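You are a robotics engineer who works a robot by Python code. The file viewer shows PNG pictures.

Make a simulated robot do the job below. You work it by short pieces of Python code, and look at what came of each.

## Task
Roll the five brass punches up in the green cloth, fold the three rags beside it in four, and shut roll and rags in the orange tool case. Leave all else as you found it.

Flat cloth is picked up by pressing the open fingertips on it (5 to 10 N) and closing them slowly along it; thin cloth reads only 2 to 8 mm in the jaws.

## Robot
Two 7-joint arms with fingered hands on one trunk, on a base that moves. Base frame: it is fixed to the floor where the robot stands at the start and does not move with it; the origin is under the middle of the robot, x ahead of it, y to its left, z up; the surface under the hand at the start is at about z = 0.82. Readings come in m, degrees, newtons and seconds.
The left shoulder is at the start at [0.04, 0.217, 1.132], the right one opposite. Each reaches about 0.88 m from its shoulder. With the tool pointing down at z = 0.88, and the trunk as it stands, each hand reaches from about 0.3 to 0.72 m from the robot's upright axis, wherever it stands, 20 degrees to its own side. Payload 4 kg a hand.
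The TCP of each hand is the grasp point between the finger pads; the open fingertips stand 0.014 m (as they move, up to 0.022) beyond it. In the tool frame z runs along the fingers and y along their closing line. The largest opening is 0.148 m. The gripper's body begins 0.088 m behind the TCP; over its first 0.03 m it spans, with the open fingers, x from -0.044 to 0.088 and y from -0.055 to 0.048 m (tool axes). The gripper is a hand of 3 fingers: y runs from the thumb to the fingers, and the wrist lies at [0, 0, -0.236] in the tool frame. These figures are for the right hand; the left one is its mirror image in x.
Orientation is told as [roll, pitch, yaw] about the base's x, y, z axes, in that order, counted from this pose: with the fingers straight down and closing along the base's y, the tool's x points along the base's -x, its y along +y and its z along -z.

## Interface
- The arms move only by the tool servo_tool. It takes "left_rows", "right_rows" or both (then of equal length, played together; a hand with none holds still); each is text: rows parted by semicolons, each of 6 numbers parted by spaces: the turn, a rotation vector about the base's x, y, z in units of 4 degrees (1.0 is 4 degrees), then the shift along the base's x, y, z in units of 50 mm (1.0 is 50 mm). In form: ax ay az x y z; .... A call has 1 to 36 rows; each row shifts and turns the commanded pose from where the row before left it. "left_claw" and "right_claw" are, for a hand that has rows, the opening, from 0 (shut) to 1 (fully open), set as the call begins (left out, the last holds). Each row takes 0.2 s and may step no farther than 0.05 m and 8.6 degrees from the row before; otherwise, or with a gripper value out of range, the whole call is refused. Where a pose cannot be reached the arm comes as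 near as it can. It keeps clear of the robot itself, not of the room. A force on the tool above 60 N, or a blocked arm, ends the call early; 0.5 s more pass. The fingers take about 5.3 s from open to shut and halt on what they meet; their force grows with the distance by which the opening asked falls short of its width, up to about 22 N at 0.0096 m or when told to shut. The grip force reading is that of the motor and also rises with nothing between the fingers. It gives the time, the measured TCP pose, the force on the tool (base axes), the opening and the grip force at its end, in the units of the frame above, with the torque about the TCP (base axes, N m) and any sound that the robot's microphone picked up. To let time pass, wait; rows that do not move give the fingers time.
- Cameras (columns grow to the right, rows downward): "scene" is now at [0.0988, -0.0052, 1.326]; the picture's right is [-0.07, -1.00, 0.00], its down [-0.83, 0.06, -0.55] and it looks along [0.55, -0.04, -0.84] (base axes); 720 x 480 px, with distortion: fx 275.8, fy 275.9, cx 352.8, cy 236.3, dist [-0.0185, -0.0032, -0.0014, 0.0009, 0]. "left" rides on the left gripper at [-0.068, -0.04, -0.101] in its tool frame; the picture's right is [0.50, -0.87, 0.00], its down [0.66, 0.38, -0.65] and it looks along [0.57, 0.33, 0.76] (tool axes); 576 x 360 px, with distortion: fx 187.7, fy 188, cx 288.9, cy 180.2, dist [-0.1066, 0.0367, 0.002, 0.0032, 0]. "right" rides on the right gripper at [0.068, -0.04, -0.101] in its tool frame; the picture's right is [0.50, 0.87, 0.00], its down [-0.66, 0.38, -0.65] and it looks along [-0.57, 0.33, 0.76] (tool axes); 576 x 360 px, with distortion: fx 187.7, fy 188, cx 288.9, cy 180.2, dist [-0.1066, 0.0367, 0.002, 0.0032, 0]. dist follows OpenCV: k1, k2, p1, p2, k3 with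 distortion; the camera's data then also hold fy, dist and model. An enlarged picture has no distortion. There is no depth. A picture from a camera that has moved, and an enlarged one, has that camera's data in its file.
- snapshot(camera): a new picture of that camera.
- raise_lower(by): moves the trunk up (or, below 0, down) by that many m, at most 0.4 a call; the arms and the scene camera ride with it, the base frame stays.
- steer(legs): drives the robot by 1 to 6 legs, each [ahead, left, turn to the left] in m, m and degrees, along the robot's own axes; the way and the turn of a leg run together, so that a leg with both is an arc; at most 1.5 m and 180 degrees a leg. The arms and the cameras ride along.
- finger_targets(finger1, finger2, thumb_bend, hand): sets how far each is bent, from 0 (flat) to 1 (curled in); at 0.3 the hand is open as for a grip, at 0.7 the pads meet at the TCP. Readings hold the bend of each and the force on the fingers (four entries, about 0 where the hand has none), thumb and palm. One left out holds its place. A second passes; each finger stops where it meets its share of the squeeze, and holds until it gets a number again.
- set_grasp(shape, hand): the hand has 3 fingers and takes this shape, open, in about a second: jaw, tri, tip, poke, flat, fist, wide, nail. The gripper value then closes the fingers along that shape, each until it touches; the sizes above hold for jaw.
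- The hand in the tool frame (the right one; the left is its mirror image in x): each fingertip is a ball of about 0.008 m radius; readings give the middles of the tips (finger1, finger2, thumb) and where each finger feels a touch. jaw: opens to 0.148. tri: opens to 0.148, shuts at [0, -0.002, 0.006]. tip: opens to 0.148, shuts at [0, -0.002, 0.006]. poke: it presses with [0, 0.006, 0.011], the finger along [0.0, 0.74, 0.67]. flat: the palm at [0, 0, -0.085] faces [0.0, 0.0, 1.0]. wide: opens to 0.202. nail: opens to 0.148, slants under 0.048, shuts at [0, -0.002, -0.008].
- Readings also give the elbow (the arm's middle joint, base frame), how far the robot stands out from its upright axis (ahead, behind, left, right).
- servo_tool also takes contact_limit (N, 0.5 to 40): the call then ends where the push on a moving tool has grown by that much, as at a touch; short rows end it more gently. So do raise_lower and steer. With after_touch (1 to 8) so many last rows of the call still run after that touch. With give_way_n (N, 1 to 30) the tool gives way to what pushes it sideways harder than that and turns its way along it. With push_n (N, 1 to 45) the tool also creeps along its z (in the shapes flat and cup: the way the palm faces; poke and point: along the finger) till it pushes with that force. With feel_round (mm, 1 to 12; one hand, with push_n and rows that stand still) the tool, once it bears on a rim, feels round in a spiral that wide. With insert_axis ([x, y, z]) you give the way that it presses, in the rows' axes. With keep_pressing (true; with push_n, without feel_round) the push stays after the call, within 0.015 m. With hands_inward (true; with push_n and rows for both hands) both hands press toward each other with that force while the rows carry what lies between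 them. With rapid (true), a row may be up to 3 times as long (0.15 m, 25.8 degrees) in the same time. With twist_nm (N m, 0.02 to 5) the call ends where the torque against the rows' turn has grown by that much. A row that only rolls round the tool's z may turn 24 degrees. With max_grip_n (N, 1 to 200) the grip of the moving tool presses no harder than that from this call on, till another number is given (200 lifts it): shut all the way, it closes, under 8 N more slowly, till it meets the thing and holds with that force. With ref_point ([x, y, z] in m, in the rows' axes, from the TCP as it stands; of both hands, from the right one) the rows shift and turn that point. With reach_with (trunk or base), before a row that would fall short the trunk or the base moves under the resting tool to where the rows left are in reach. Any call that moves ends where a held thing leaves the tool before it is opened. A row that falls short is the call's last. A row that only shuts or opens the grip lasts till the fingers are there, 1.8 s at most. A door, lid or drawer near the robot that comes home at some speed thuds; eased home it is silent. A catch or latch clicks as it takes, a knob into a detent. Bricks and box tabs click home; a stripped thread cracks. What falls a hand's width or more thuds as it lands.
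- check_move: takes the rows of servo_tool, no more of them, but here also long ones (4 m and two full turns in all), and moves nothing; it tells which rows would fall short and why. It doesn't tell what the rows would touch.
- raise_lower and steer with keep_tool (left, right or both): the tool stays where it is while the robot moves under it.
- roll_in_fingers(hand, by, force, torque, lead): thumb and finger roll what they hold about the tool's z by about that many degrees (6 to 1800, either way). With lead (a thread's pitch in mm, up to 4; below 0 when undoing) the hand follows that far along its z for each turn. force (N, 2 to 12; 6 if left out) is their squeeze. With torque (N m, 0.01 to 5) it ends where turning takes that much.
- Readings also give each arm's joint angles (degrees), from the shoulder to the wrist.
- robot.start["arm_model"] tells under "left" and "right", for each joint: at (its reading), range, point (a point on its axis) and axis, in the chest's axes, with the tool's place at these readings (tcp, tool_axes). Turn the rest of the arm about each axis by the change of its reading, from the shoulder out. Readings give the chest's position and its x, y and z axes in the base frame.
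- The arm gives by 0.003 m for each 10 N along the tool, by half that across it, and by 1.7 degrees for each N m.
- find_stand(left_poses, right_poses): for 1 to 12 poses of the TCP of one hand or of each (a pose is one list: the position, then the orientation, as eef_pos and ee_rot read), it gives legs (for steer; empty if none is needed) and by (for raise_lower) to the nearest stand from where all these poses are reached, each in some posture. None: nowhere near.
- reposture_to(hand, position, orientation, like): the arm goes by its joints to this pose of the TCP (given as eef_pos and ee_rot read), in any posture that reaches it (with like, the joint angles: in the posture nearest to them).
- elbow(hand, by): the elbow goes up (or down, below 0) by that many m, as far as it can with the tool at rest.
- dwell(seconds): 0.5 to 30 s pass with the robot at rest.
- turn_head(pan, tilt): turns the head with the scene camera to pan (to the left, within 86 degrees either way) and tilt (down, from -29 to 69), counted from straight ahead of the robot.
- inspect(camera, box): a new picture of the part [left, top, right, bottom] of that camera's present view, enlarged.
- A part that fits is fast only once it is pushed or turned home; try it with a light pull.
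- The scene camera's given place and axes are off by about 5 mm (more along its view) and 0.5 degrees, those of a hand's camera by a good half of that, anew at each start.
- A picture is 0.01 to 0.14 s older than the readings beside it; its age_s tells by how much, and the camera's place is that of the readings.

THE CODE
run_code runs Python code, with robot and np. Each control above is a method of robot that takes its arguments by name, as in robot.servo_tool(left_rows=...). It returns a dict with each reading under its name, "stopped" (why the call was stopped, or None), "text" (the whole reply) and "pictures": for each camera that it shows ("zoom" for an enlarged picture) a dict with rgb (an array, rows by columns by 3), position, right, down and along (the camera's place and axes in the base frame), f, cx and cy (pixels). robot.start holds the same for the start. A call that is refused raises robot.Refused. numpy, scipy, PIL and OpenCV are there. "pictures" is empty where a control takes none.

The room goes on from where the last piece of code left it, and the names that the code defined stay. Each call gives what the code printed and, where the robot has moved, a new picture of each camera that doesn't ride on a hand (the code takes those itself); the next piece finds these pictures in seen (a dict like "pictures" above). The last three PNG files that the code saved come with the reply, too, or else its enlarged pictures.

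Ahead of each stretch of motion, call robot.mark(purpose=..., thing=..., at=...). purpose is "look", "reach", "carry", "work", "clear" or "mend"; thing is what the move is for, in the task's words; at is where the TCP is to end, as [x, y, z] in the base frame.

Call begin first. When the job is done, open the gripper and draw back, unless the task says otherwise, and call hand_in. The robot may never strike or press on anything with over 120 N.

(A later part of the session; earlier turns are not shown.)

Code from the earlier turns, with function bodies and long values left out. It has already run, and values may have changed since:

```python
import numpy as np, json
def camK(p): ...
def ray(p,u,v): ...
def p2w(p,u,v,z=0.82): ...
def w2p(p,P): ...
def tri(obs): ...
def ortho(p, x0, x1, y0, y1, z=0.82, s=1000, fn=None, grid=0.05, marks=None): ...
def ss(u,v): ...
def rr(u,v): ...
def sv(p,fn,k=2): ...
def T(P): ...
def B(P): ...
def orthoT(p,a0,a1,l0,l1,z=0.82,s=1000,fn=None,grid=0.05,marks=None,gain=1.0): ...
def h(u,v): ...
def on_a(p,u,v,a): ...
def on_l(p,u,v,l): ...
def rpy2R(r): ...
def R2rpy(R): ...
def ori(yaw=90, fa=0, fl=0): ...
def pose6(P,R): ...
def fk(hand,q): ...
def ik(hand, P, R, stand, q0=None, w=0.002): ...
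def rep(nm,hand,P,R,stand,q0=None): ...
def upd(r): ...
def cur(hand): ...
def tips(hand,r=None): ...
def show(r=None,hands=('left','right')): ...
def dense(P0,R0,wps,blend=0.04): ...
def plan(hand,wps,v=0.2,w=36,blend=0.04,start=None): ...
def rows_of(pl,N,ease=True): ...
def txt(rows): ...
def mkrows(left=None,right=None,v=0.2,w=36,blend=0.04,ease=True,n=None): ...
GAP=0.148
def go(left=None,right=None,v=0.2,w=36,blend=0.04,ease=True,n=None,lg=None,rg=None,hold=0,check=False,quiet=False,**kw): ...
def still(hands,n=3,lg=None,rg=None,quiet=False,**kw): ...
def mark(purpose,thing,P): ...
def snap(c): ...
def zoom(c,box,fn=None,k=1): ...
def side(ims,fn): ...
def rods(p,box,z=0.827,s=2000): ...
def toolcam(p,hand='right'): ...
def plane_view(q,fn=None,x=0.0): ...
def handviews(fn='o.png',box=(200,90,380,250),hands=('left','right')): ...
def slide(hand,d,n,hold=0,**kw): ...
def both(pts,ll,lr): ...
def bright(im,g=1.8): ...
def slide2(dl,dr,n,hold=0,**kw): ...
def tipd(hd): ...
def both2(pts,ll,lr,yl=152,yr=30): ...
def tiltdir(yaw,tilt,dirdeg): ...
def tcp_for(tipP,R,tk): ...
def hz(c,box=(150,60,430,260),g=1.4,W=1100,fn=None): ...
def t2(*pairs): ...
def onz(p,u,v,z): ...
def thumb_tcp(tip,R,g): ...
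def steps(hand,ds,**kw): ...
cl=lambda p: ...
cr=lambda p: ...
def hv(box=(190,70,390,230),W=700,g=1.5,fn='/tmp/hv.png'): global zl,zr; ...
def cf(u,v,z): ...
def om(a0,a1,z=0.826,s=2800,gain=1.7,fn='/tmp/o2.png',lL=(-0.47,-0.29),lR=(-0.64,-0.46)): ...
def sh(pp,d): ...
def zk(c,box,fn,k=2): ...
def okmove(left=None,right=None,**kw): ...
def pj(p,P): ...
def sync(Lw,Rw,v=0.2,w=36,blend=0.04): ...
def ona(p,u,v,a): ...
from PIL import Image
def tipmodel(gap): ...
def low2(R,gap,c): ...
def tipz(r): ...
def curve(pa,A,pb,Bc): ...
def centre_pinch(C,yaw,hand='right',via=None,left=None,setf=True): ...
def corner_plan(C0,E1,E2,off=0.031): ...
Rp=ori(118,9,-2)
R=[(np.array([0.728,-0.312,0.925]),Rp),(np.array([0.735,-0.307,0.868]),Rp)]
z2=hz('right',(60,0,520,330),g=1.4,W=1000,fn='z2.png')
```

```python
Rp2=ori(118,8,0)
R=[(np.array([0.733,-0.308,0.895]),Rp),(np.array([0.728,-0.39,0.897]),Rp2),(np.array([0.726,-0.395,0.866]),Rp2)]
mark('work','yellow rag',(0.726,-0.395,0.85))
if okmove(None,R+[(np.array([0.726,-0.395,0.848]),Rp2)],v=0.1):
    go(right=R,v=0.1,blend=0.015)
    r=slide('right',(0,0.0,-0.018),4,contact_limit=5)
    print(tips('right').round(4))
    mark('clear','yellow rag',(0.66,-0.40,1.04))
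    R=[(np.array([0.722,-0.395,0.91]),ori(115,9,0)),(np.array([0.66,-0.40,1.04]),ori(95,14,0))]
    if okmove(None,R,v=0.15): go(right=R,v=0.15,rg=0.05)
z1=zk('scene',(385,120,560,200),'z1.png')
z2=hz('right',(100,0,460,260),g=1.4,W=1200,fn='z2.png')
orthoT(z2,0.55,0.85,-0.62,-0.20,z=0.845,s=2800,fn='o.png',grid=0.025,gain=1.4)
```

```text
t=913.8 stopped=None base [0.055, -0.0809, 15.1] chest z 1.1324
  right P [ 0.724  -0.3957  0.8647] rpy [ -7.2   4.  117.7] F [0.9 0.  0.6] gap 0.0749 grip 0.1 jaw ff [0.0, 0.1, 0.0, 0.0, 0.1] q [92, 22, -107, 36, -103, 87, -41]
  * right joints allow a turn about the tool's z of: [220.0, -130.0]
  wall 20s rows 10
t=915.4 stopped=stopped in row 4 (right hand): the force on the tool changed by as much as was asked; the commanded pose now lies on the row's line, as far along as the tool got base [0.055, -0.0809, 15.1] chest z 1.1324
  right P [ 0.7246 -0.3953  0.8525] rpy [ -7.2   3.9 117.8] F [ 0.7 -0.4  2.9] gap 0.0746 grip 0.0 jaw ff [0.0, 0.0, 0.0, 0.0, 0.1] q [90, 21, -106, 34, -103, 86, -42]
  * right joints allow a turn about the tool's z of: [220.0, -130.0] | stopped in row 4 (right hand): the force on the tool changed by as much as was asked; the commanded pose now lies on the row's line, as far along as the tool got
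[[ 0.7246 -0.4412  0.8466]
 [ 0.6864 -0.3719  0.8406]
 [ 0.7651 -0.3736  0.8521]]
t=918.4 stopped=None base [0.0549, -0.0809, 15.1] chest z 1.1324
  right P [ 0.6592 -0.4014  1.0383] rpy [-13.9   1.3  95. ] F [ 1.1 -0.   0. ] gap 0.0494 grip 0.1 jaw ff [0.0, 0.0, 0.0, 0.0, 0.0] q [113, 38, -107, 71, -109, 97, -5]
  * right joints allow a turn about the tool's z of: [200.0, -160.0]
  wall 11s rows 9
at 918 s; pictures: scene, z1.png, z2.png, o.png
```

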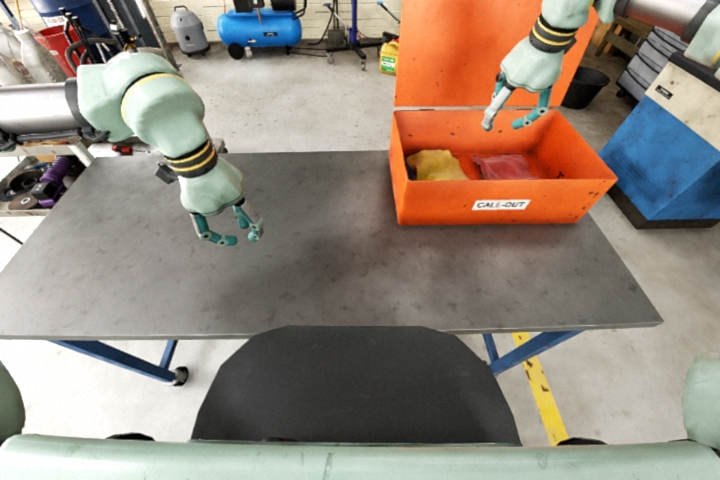

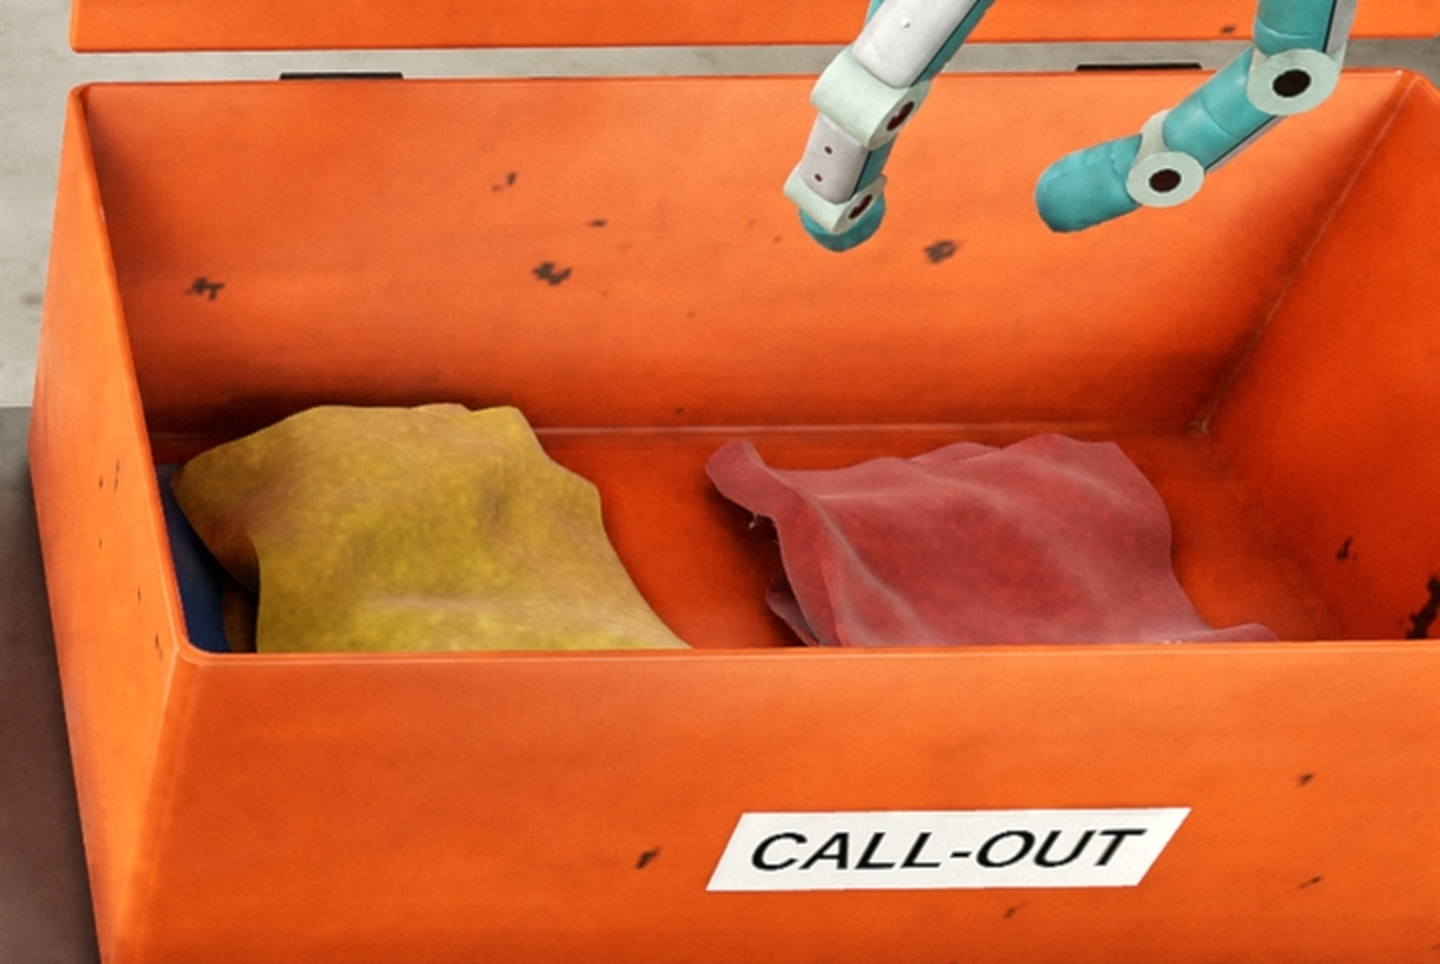

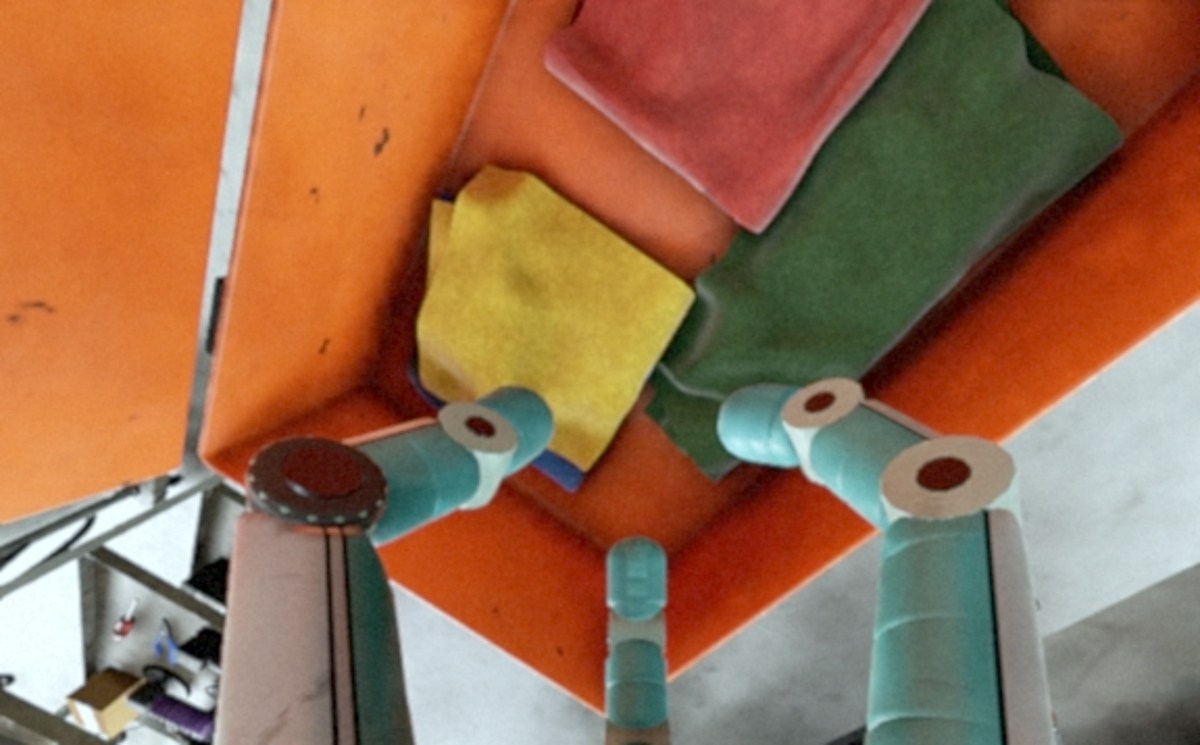

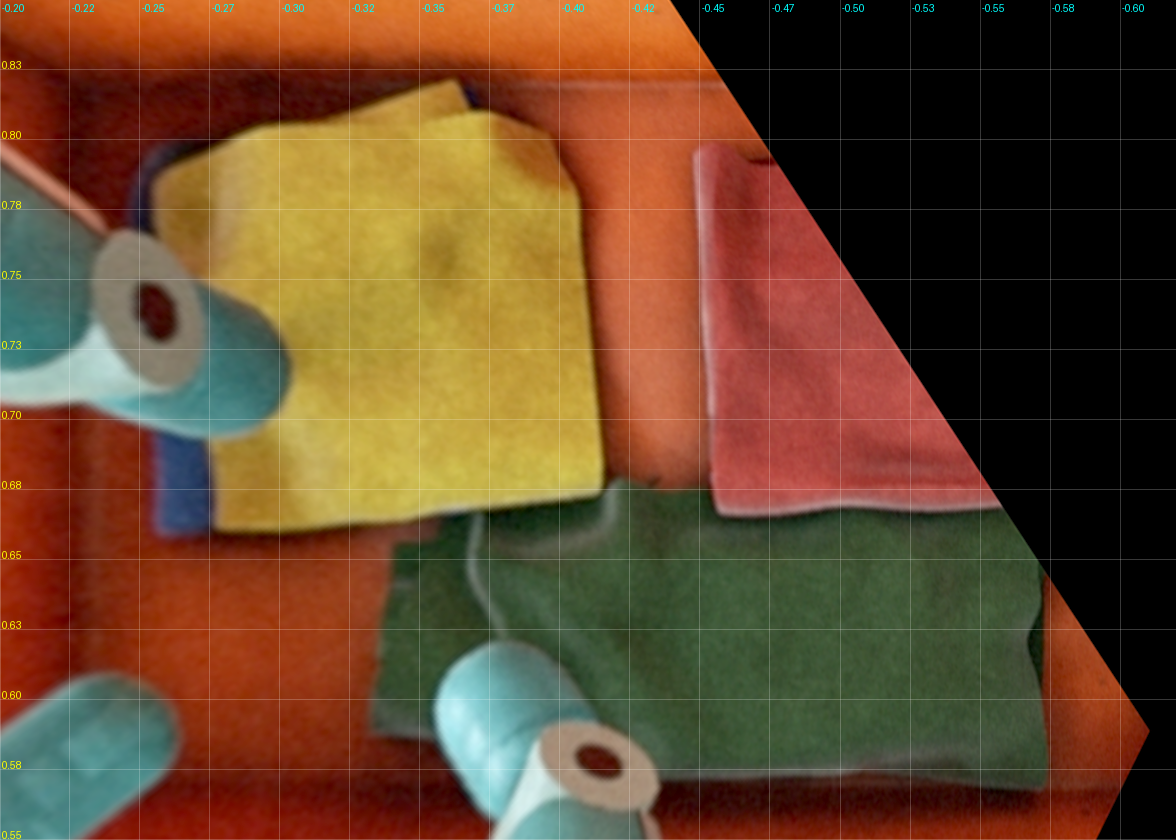

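```python
sA=zk('scene',(375,0,625,235),'z1.png')
mark('reach','lid of the orange tool case',(0.86,-0.43,1.24))
r=upd(robot.raise_lower(by=0.15)); show(r)
r=upd(robot.turn_head(pan=-20,tilt=38))
p=snap('scene'); print(pj(p,(0.87,-0.215,1.247)),pj(p,(0.87,-0.65,1.247)),pj(p,(0.558,-0.215,0.82)),pj(p,(0.558,-0.65,0.82)))
```

```text
t=920.8 stopped=None base [0.055, -0.0809, 15.1] chest z 1.2833
  left P [0.4423 0.1037 1.1002] rpy [ 0.8  4.8 98.9] F [-0.1  0.2  0.5] gap 0.0262 grip 0.1 jaw ff [0.0, 0.0, 0.0, 0.0, 0.0] q [110, 50, -105, 123, -106, 94, 53]
  right P [ 0.6599 -0.4011  1.1877] rpy [-13.9   1.3  95. ] F [1.3 0.2 0.1] gap 0.0494 grip 0.1 jaw ff [0.0, 0.0, 0.1, 0.0, 0.0] q [113, 38, -107, 71, -109, 97, -4]
[283, 144] [425, 125] [328, 335] [457, 291]
at 922 s; pictures: scene, z1.png
```

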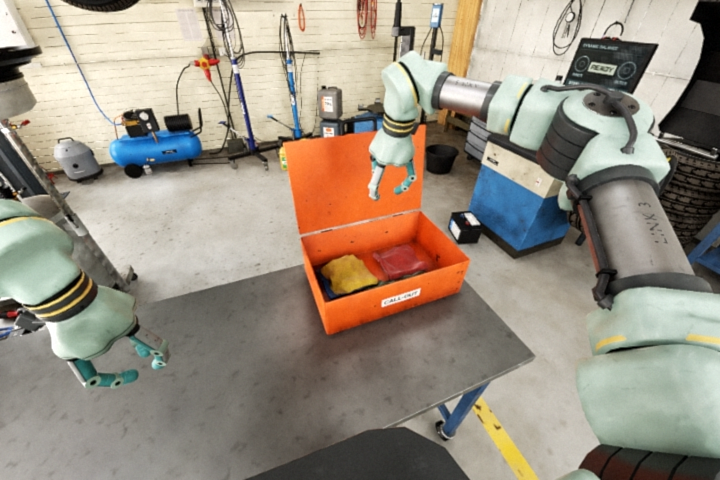

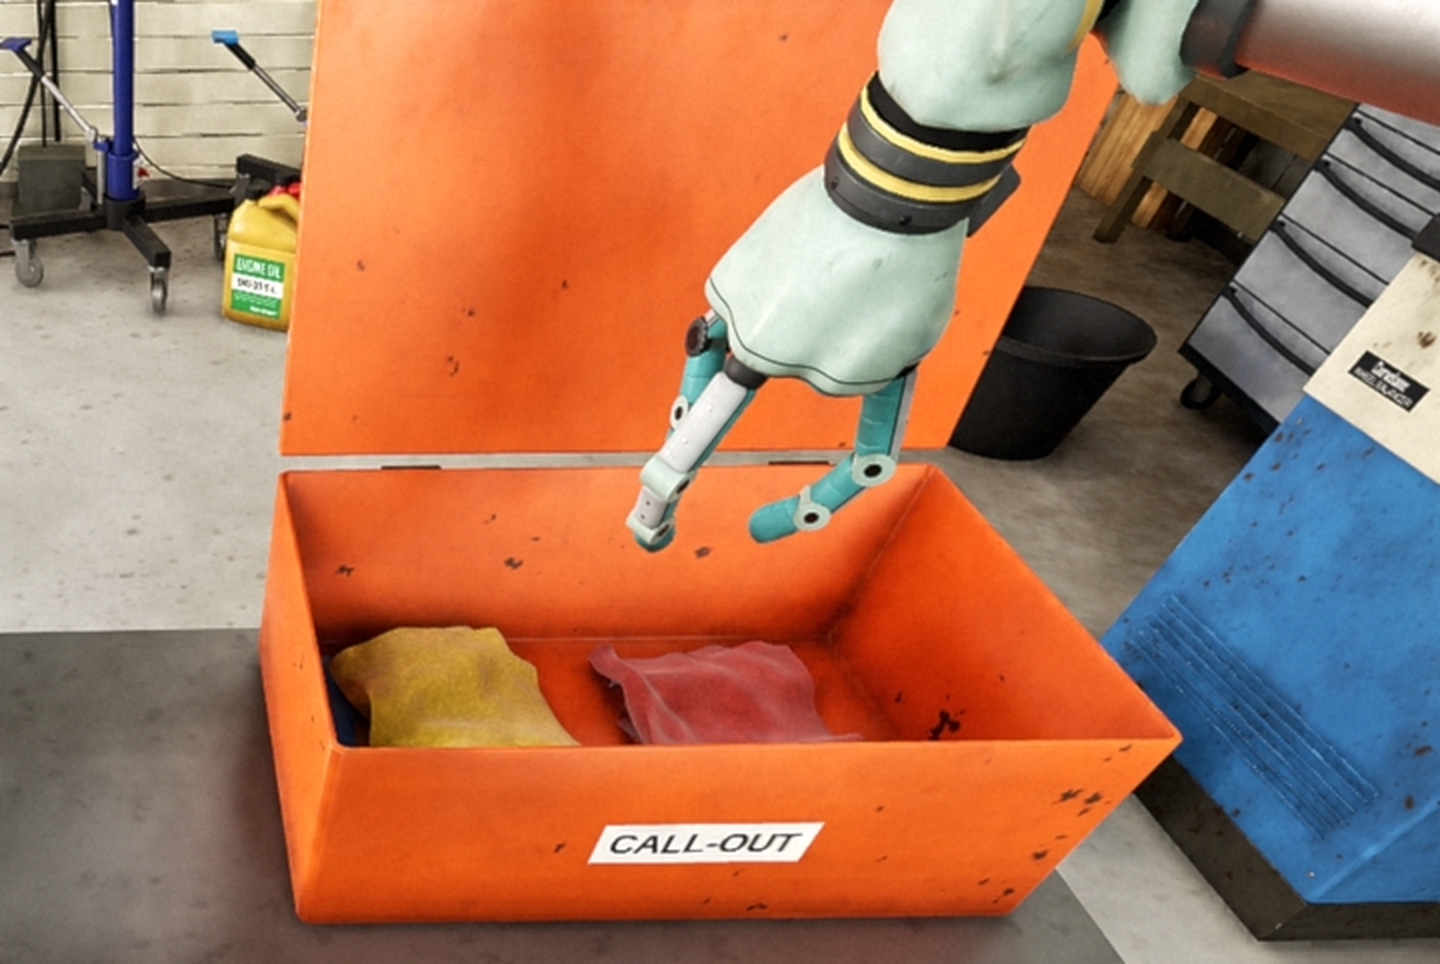

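```python
sB=zk('scene',(270,110,480,345),'z1.png')
sC=zk('scene',(272,128,312,160),'z2.png')
sD=zk('scene',(290,215,345,255),'z3.png')
```

```text
at 922 s; pictures: z1.png, z2.png, z3.png
```

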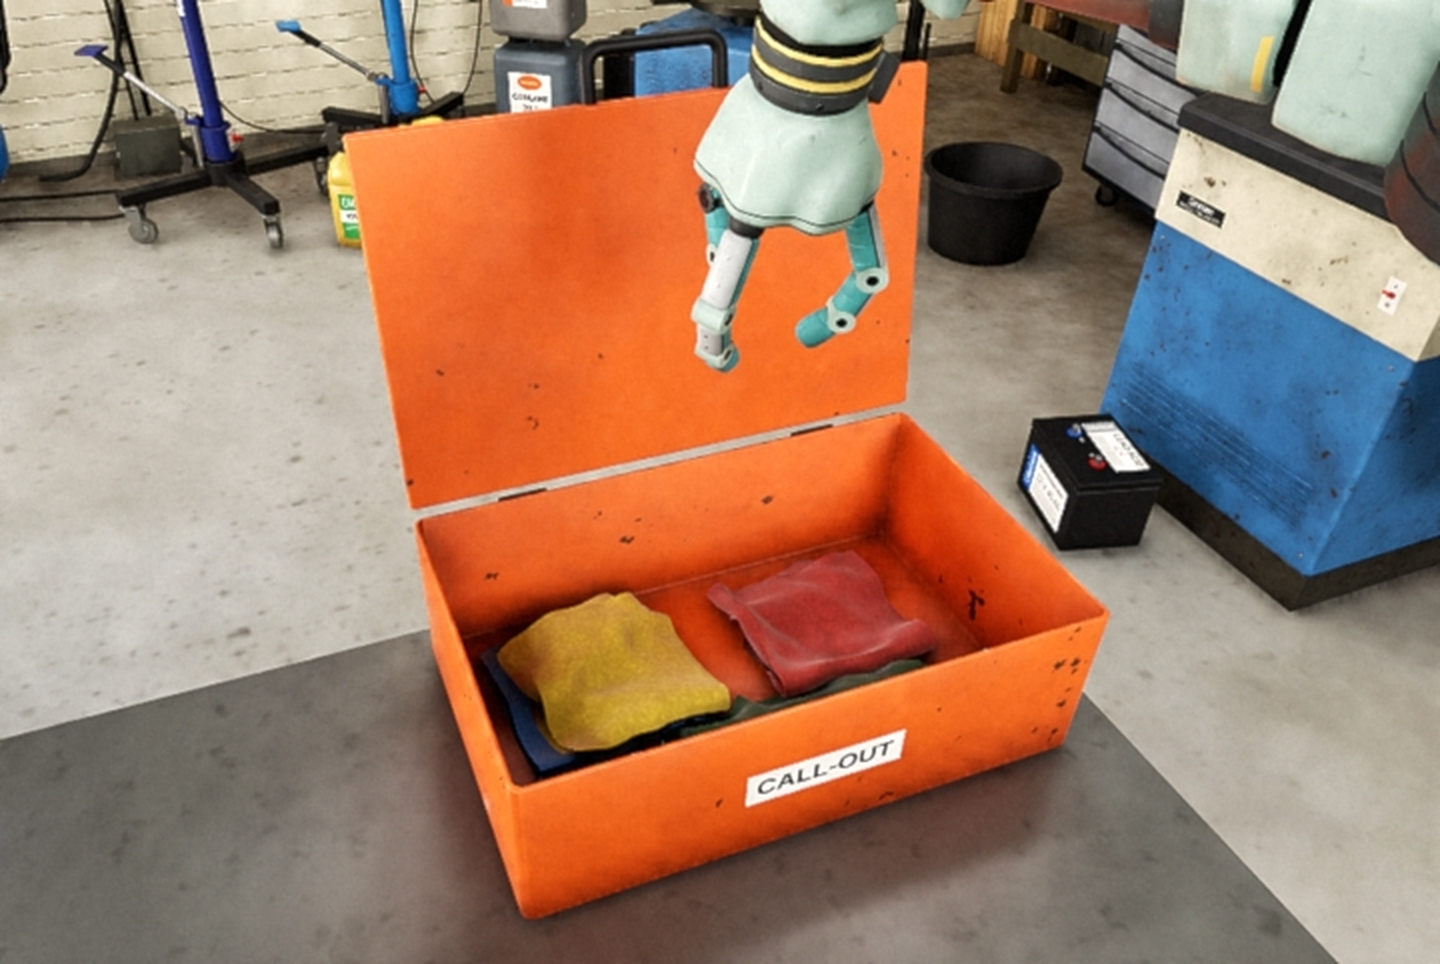

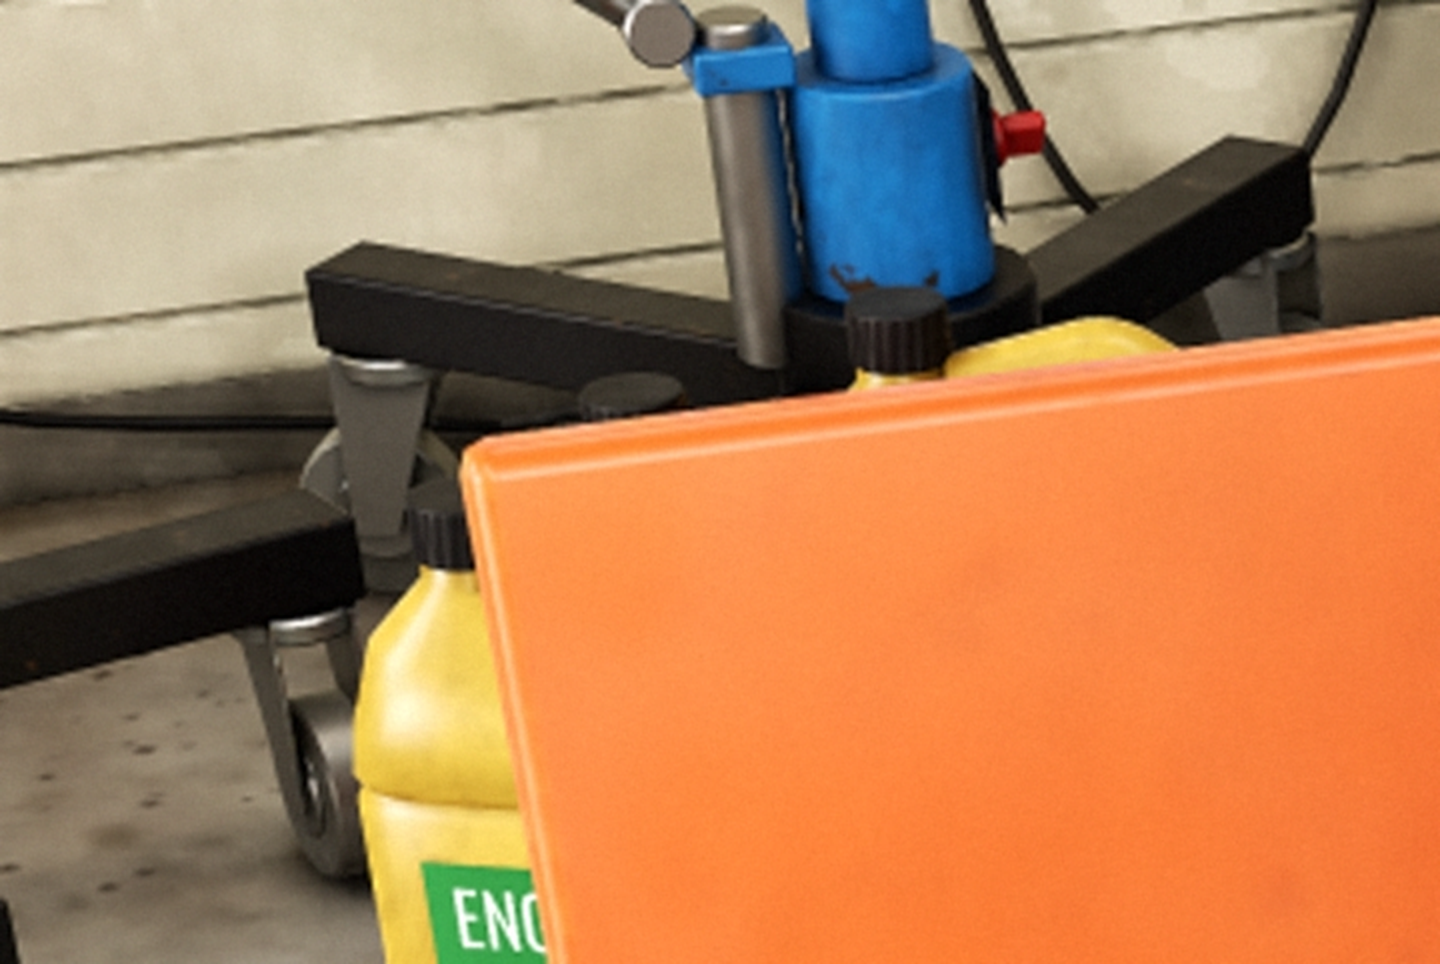

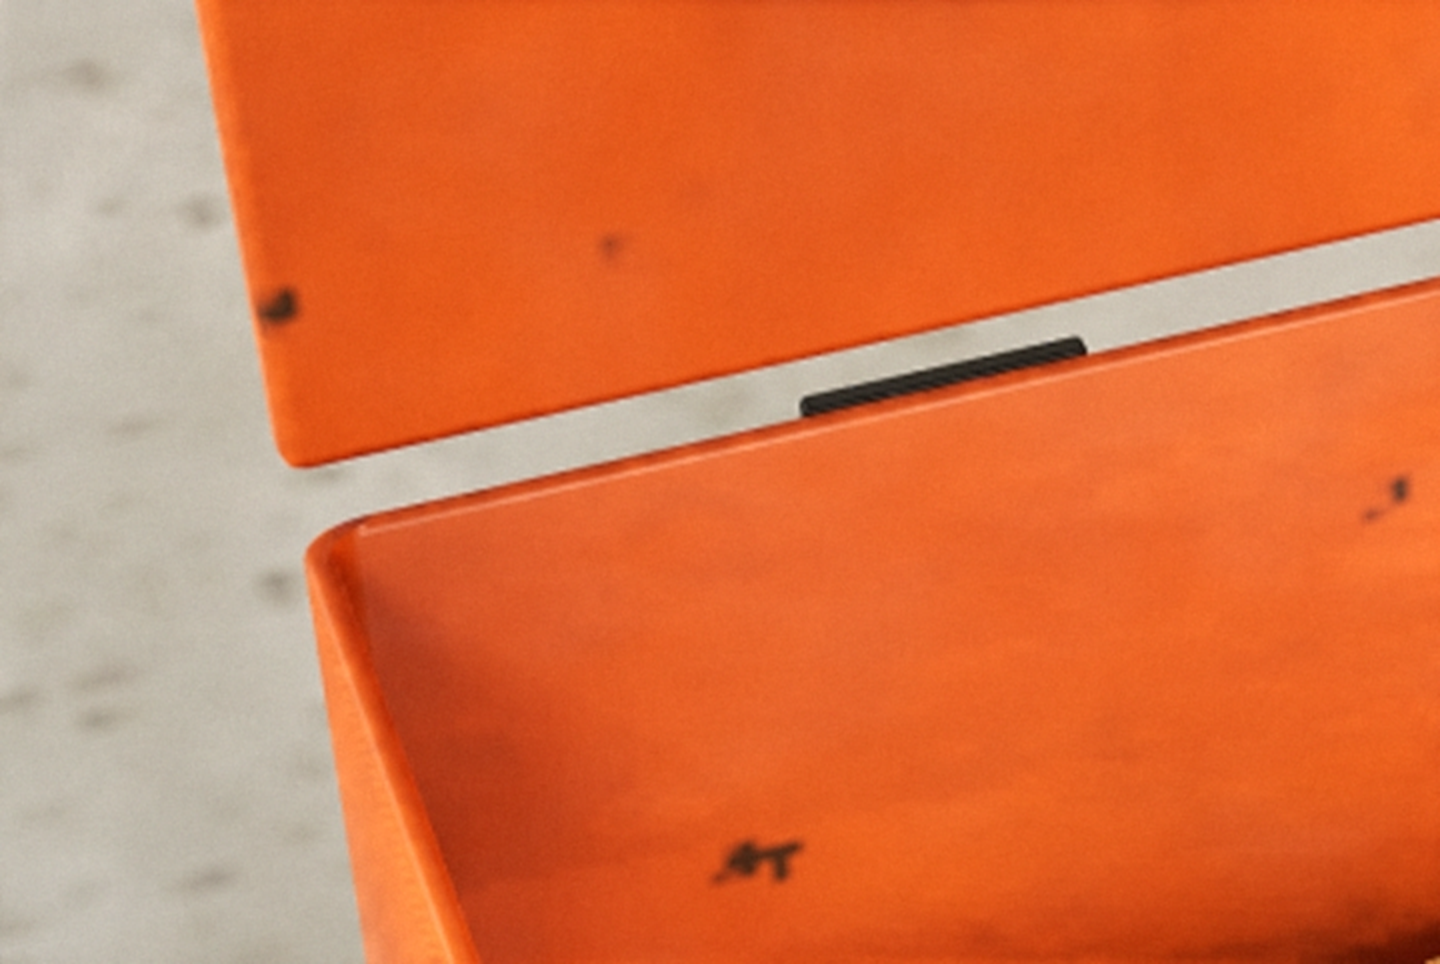

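```python
sE=zk('scene',(335,100,400,145),'z1.png')
pr=snap('right'); pl=snap('left')
Image.fromarray(pr['rgb']).resize((1152,720)).save('r.png')
Image.fromarray(pl['rgb']).resize((1152,720)).save('l.png')
print(pj(pl,(0.88,-0.43,1.25)),pj(pr,(0.88,-0.43,1.25)))
s1=sh(sA,[0,0.006,0]); s2=sh(sB,[0,0.006,0])
for nm,ua,ub in (('lid BL',(281,453),(414,508)),('lid BR',(948,447),(905,401)),('rim backL',(280,473),(417,523)),('rim backR',(933,465),(903,412)),('rim frontL',(335,748),(517,792)),('rim frontR',(1182,740),(1110,612)),('hingeL',(410,466),(522,494)),('hingeR',(800,462),(811,430)),('spot',(565,285),(600,357))):
    print(nm,t2((s1,ua),(s2,ub)))
print('topL',[ona(s2,346,137,a) for a in (0.86,0.87,0.88,0.89)])
print('topR',[ona(s2,925,63,a) for a in (0.86,0.87,0.88,0.89)])
print('handle',[ona(s2,590,45,a) for a in (0.88,0.92,0.96)],[ona(s2,718,35,a) for a in (0.88,0.92,0.96)])
```

```text
[694, 399] [-1158, -849]
lid BL (array([ 0.8322, -0.2122,  0.9746]), [0.001, 0.001])
lid BR (array([ 0.8149, -0.6409,  0.9826]), [0.0012, 0.0012])
rim backL (array([ 0.8267, -0.2121,  0.964 ]), [0.001, 0.001])
rim backR (array([ 0.8217, -0.6449,  0.9666]), [0.0002, 0.0002])
rim frontL (array([ 0.5547, -0.2091,  0.9627]), [0.0014, 0.0014])
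rim frontR (array([ 0.5524, -0.6459,  0.9615]), [0.0006, 0.0006])
hingeL (array([ 0.83  , -0.2983,  0.966 ]), [0.0004, 0.0004])
hingeR (array([ 0.821 , -0.5533,  0.9704]), [0.0005, 0.0005])
spot (array([ 0.8386, -0.3696,  1.0708]), [0.0001, 0.0001])
topL [array([ 0.86 , -0.209,  1.252]), array([ 0.87 , -0.21 ,  1.249]), array([ 0.88 , -0.211,  1.245]), array([ 0.89 , -0.213,  1.242])]
topR [array([ 0.86 , -0.637,  1.253]), array([ 0.87 , -0.644,  1.249]), array([ 0.88 , -0.651,  1.246]), array([ 0.89 , -0.659,  1.242])]
handle [array([ 0.88 , -0.381,  1.286]), array([ 0.92 , -0.395,  1.274]), array([ 0.96 , -0.409,  1.262])] [array([ 0.88 , -0.476,  1.283]), array([ 0.92 , -0.495,  1.271]), array([ 0.96 , -0.514,  1.259])]
at 922 s; pictures: z1.png, r.png, l.png
```

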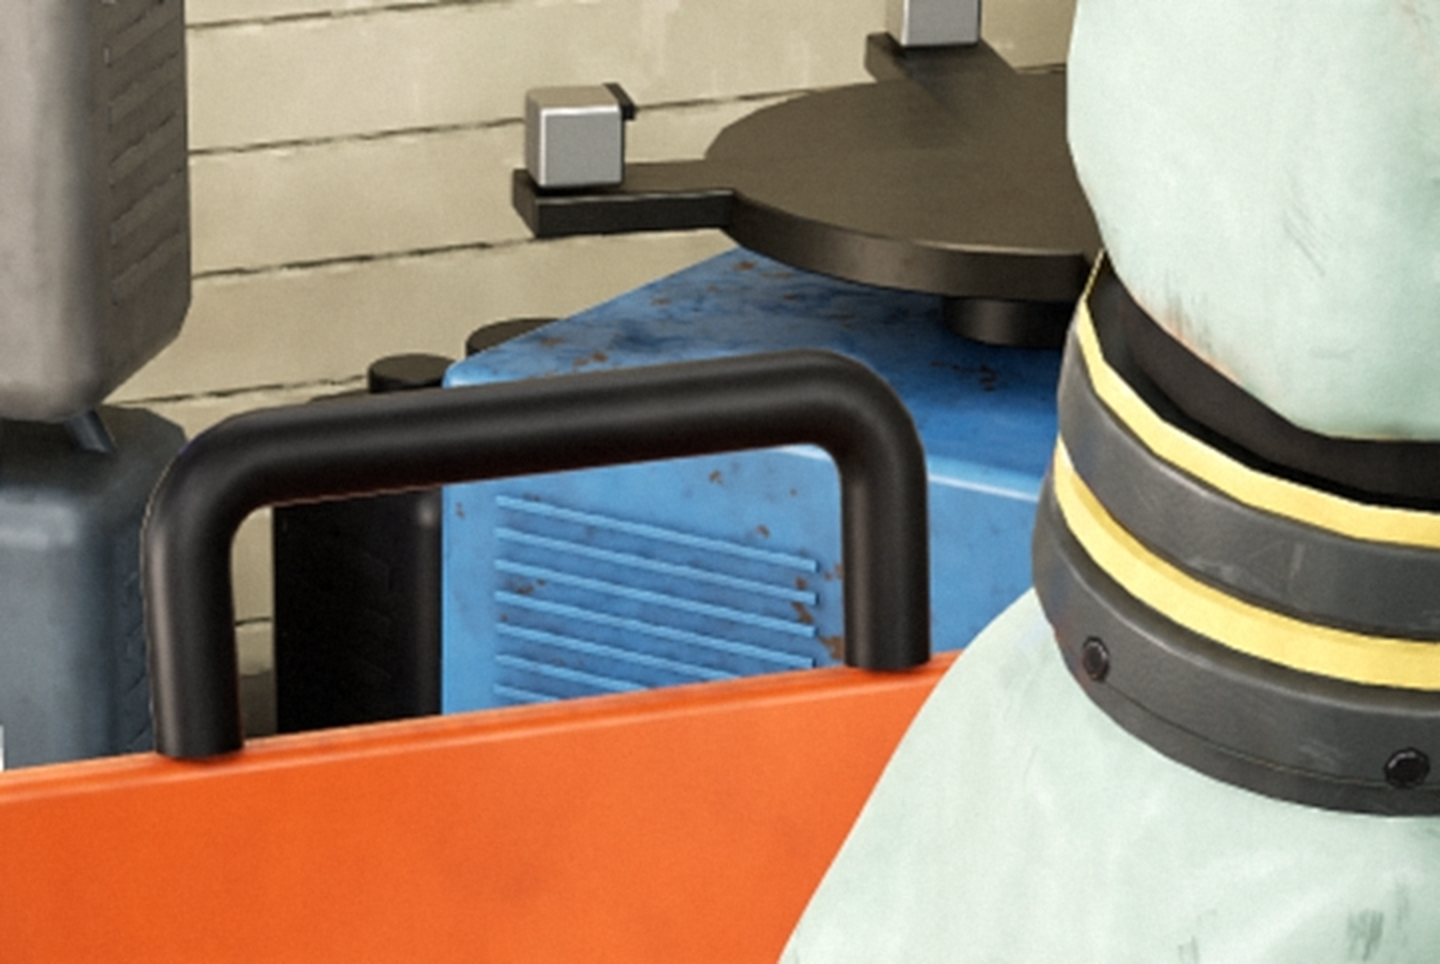

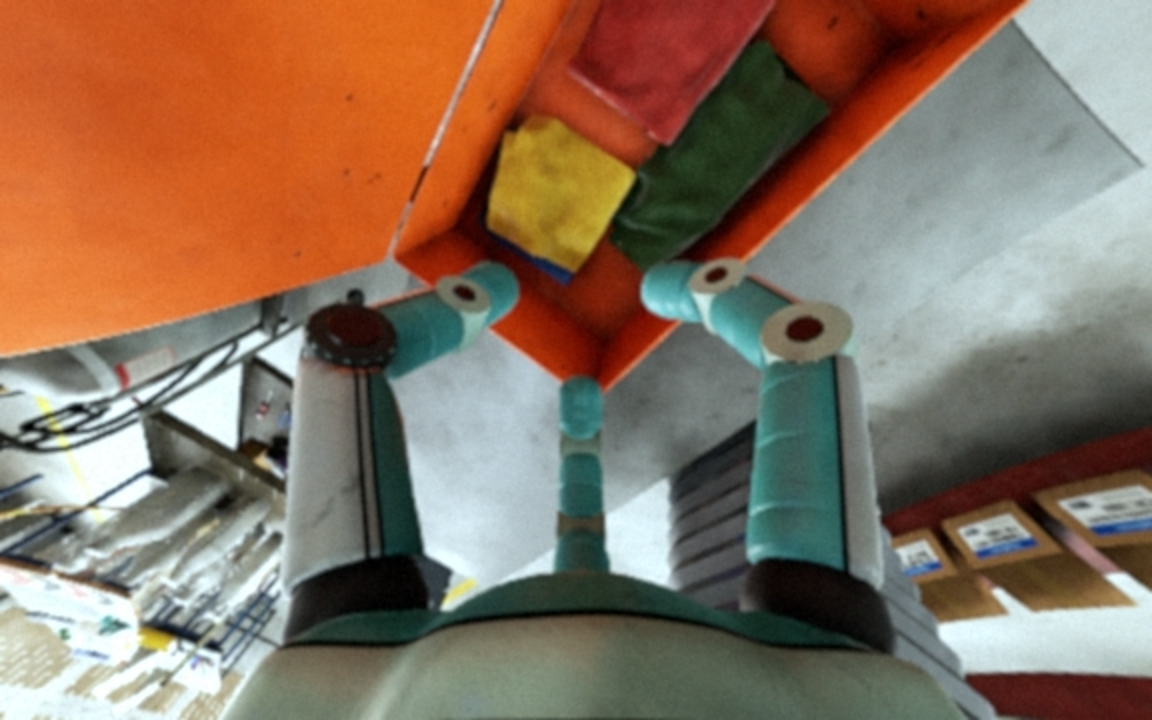

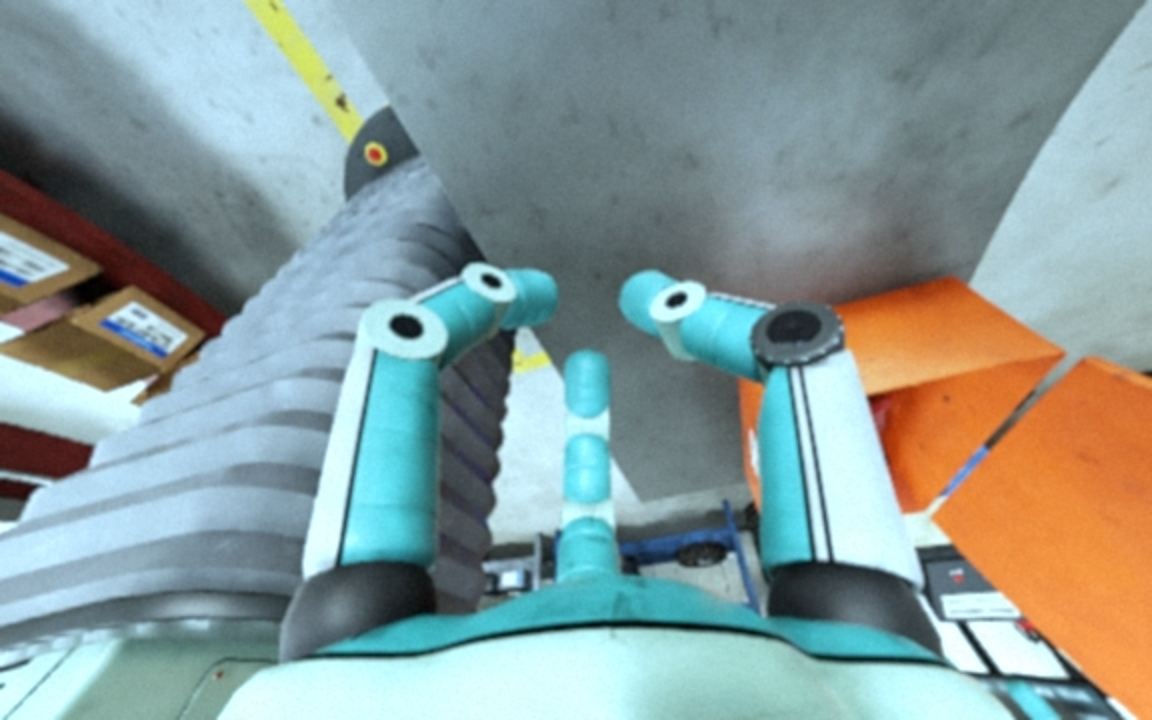

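```python
bar=np.array([0.878,-0.429,1.280])
Rg=ori(90,66,0); zt=Rg[:,2]; yt=Rg[:,1]; print(zt,yt)
Pg=bar+0.003*zt+0.005*yt
R=[(np.array([0.73,-0.42,1.28]),ori(92,45,0)),(Pg-0.06*zt,Rg)]
mark('reach','lid handle of the orange tool case',Pg)
print(okmove(None,R+[(Pg+0.006*zt,Rg)],v=0.15))
if okmove(None,R,v=0.15):
    go(right=R,v=0.15,rg=0.032)
sE=zk('scene',(320,85,420,160),'z1.png')
z2=hz('right',(100,30,460,300),g=1.1,W=1200,fn='z2.png')
```

```text
[ 0.9135  0.     -0.4067] [-0.4067  0.     -0.9135]
True
t=924.5 stopped=None base [0.055, -0.0809, 15.1] chest z 1.2832
  right P [ 0.8243 -0.4296  1.2988] rpy [-65.9   0.   90. ] F [2.7 2.2 1.7] gap 0.0318 grip 0.0 jaw ff [0.1, 0.0, 0.1, 0.0, 0.0] q [102, 40, -90, 69, -135, 51, 28]
  * right joints allow a turn about the tool's z of: [170.0, -230.0]
  wall 2s rows 10
at 924 s; pictures: scene, z1.png, z2.png
```

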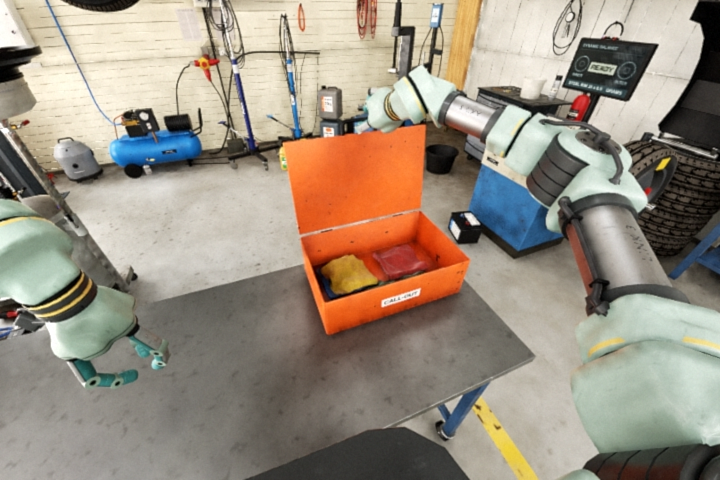

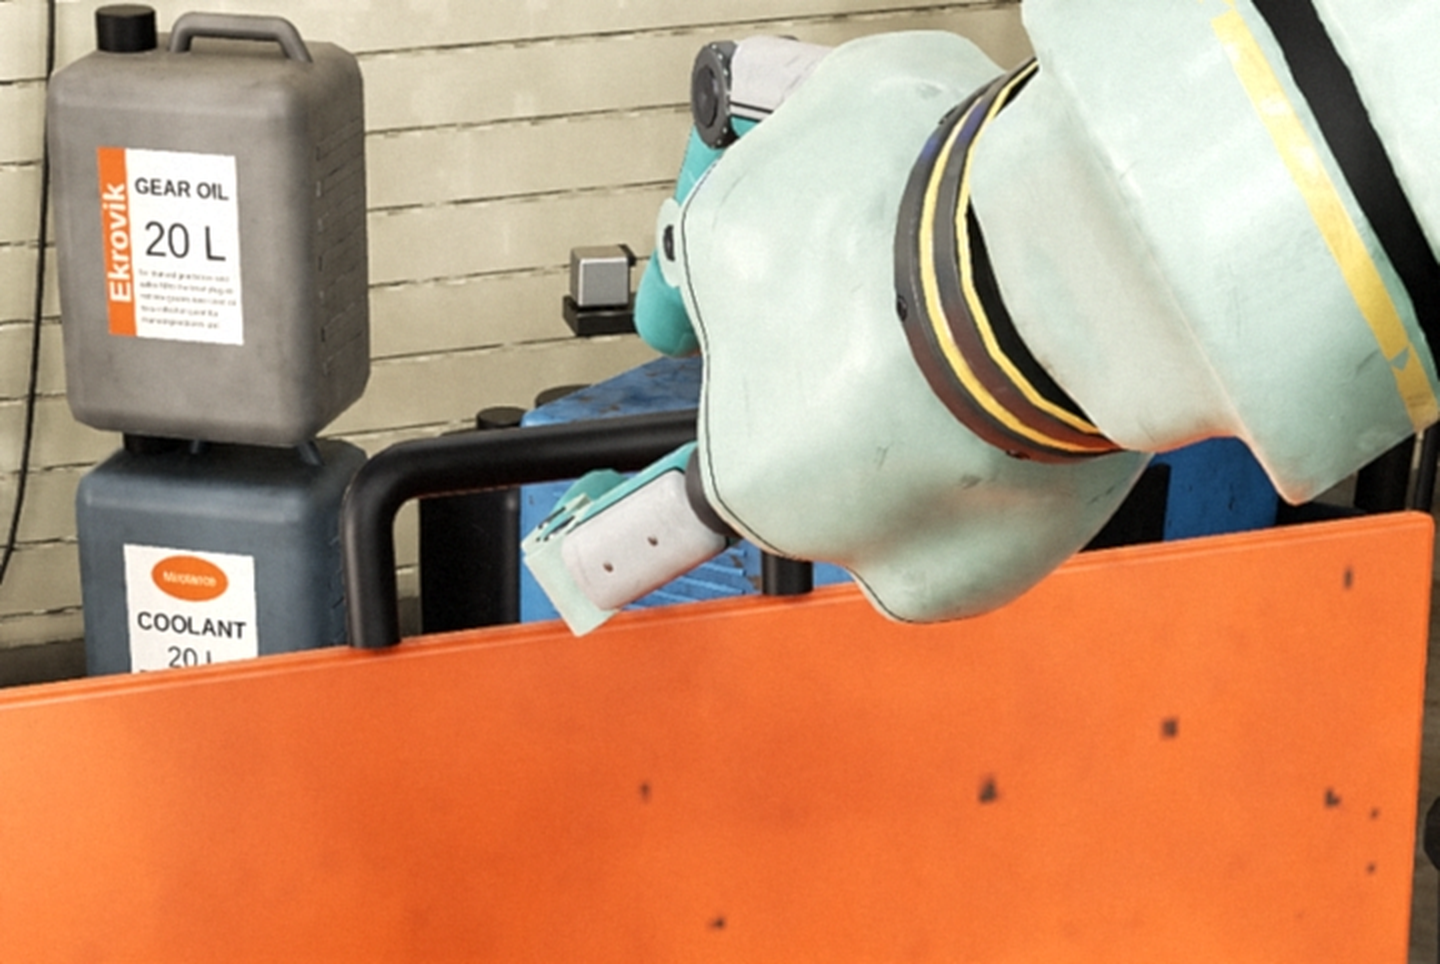

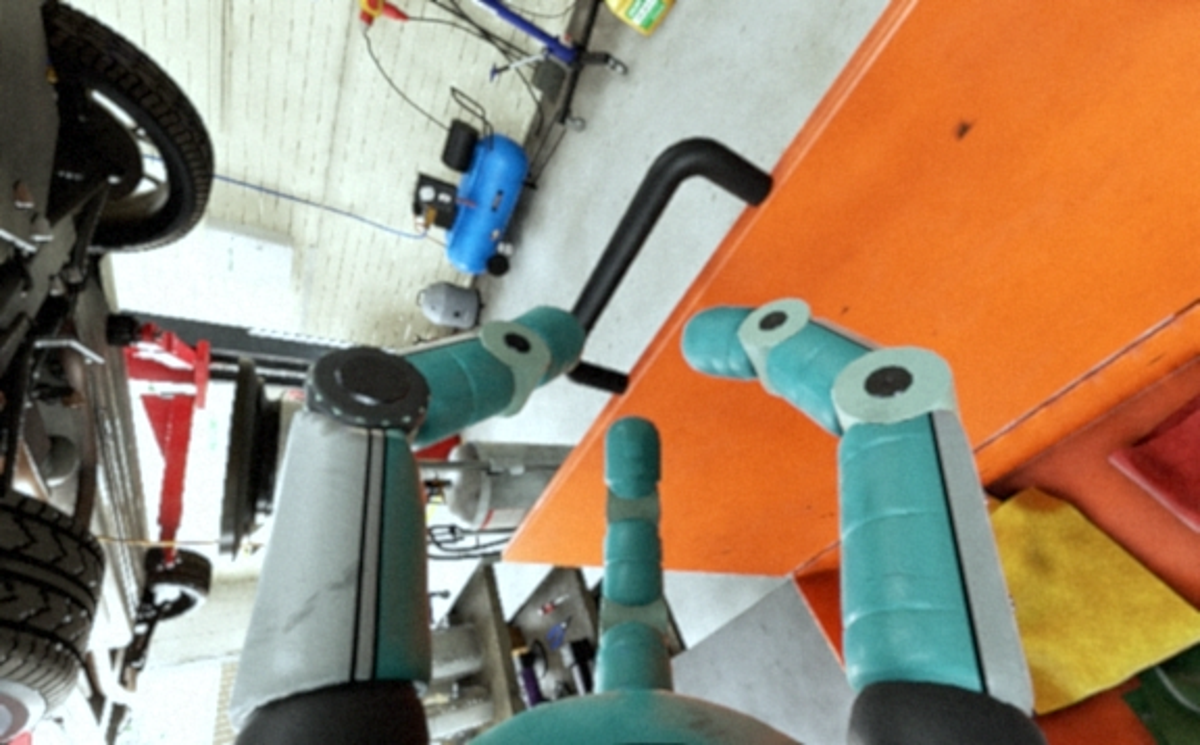

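```python
sF=zk('scene',(320,85,420,160),'z1.png'); s3=sh(sF,[0,0.006,0])
print('left leg foot',t2((s3,(374,642)),(z2,(620,383))))
print('right leg foot',t2((s3,(787,590)),(z2,(760,190))))
print('lid TL',t2((s2,(346,137)),(z2,(503,560))))
curve(s3,[(450,462),(560,449),(660,438)],z2,[(680,160),(650,205),(620,255),(590,305)])
print('check with hand: thumb tip',tips('right').round(4), pj(s3,tips('right')[2]))
print('BL',t2((s2,(414,508)),(z2,(793,575))))
```

```text
left leg foot (array([ 0.8853, -0.3806,  1.2462]), [0.0009, 0.0009])
right leg foot (array([ 0.881 , -0.4792,  1.2479]), [0.0014, 0.0014])
lid TL (array([ 0.885 , -0.2123,  1.2431]), [0.0005, 0.0005])
(450, 462) (array([ 0.9011, -0.4066,  1.2748]), [0.0024, 0.0024]) [590. 305.]
(560, 449) (array([ 0.8872, -0.4262,  1.2814]), [0.0, 0.0]) [604. 281.]
(660, 438) (array([ 0.8858, -0.4495,  1.2818]), [0.0, 0.0]) [637. 227.]
check with hand: thumb tip [[ 0.8241 -0.4507  1.2846]
 [ 0.8252 -0.4082  1.2856]
 [ 0.8394 -0.4292  1.3185]] [664, 320]
BL (array([ 0.8368, -0.2164,  0.9675]), [0.0034, 0.0034])
at 924 s; pictures: z1.png
```

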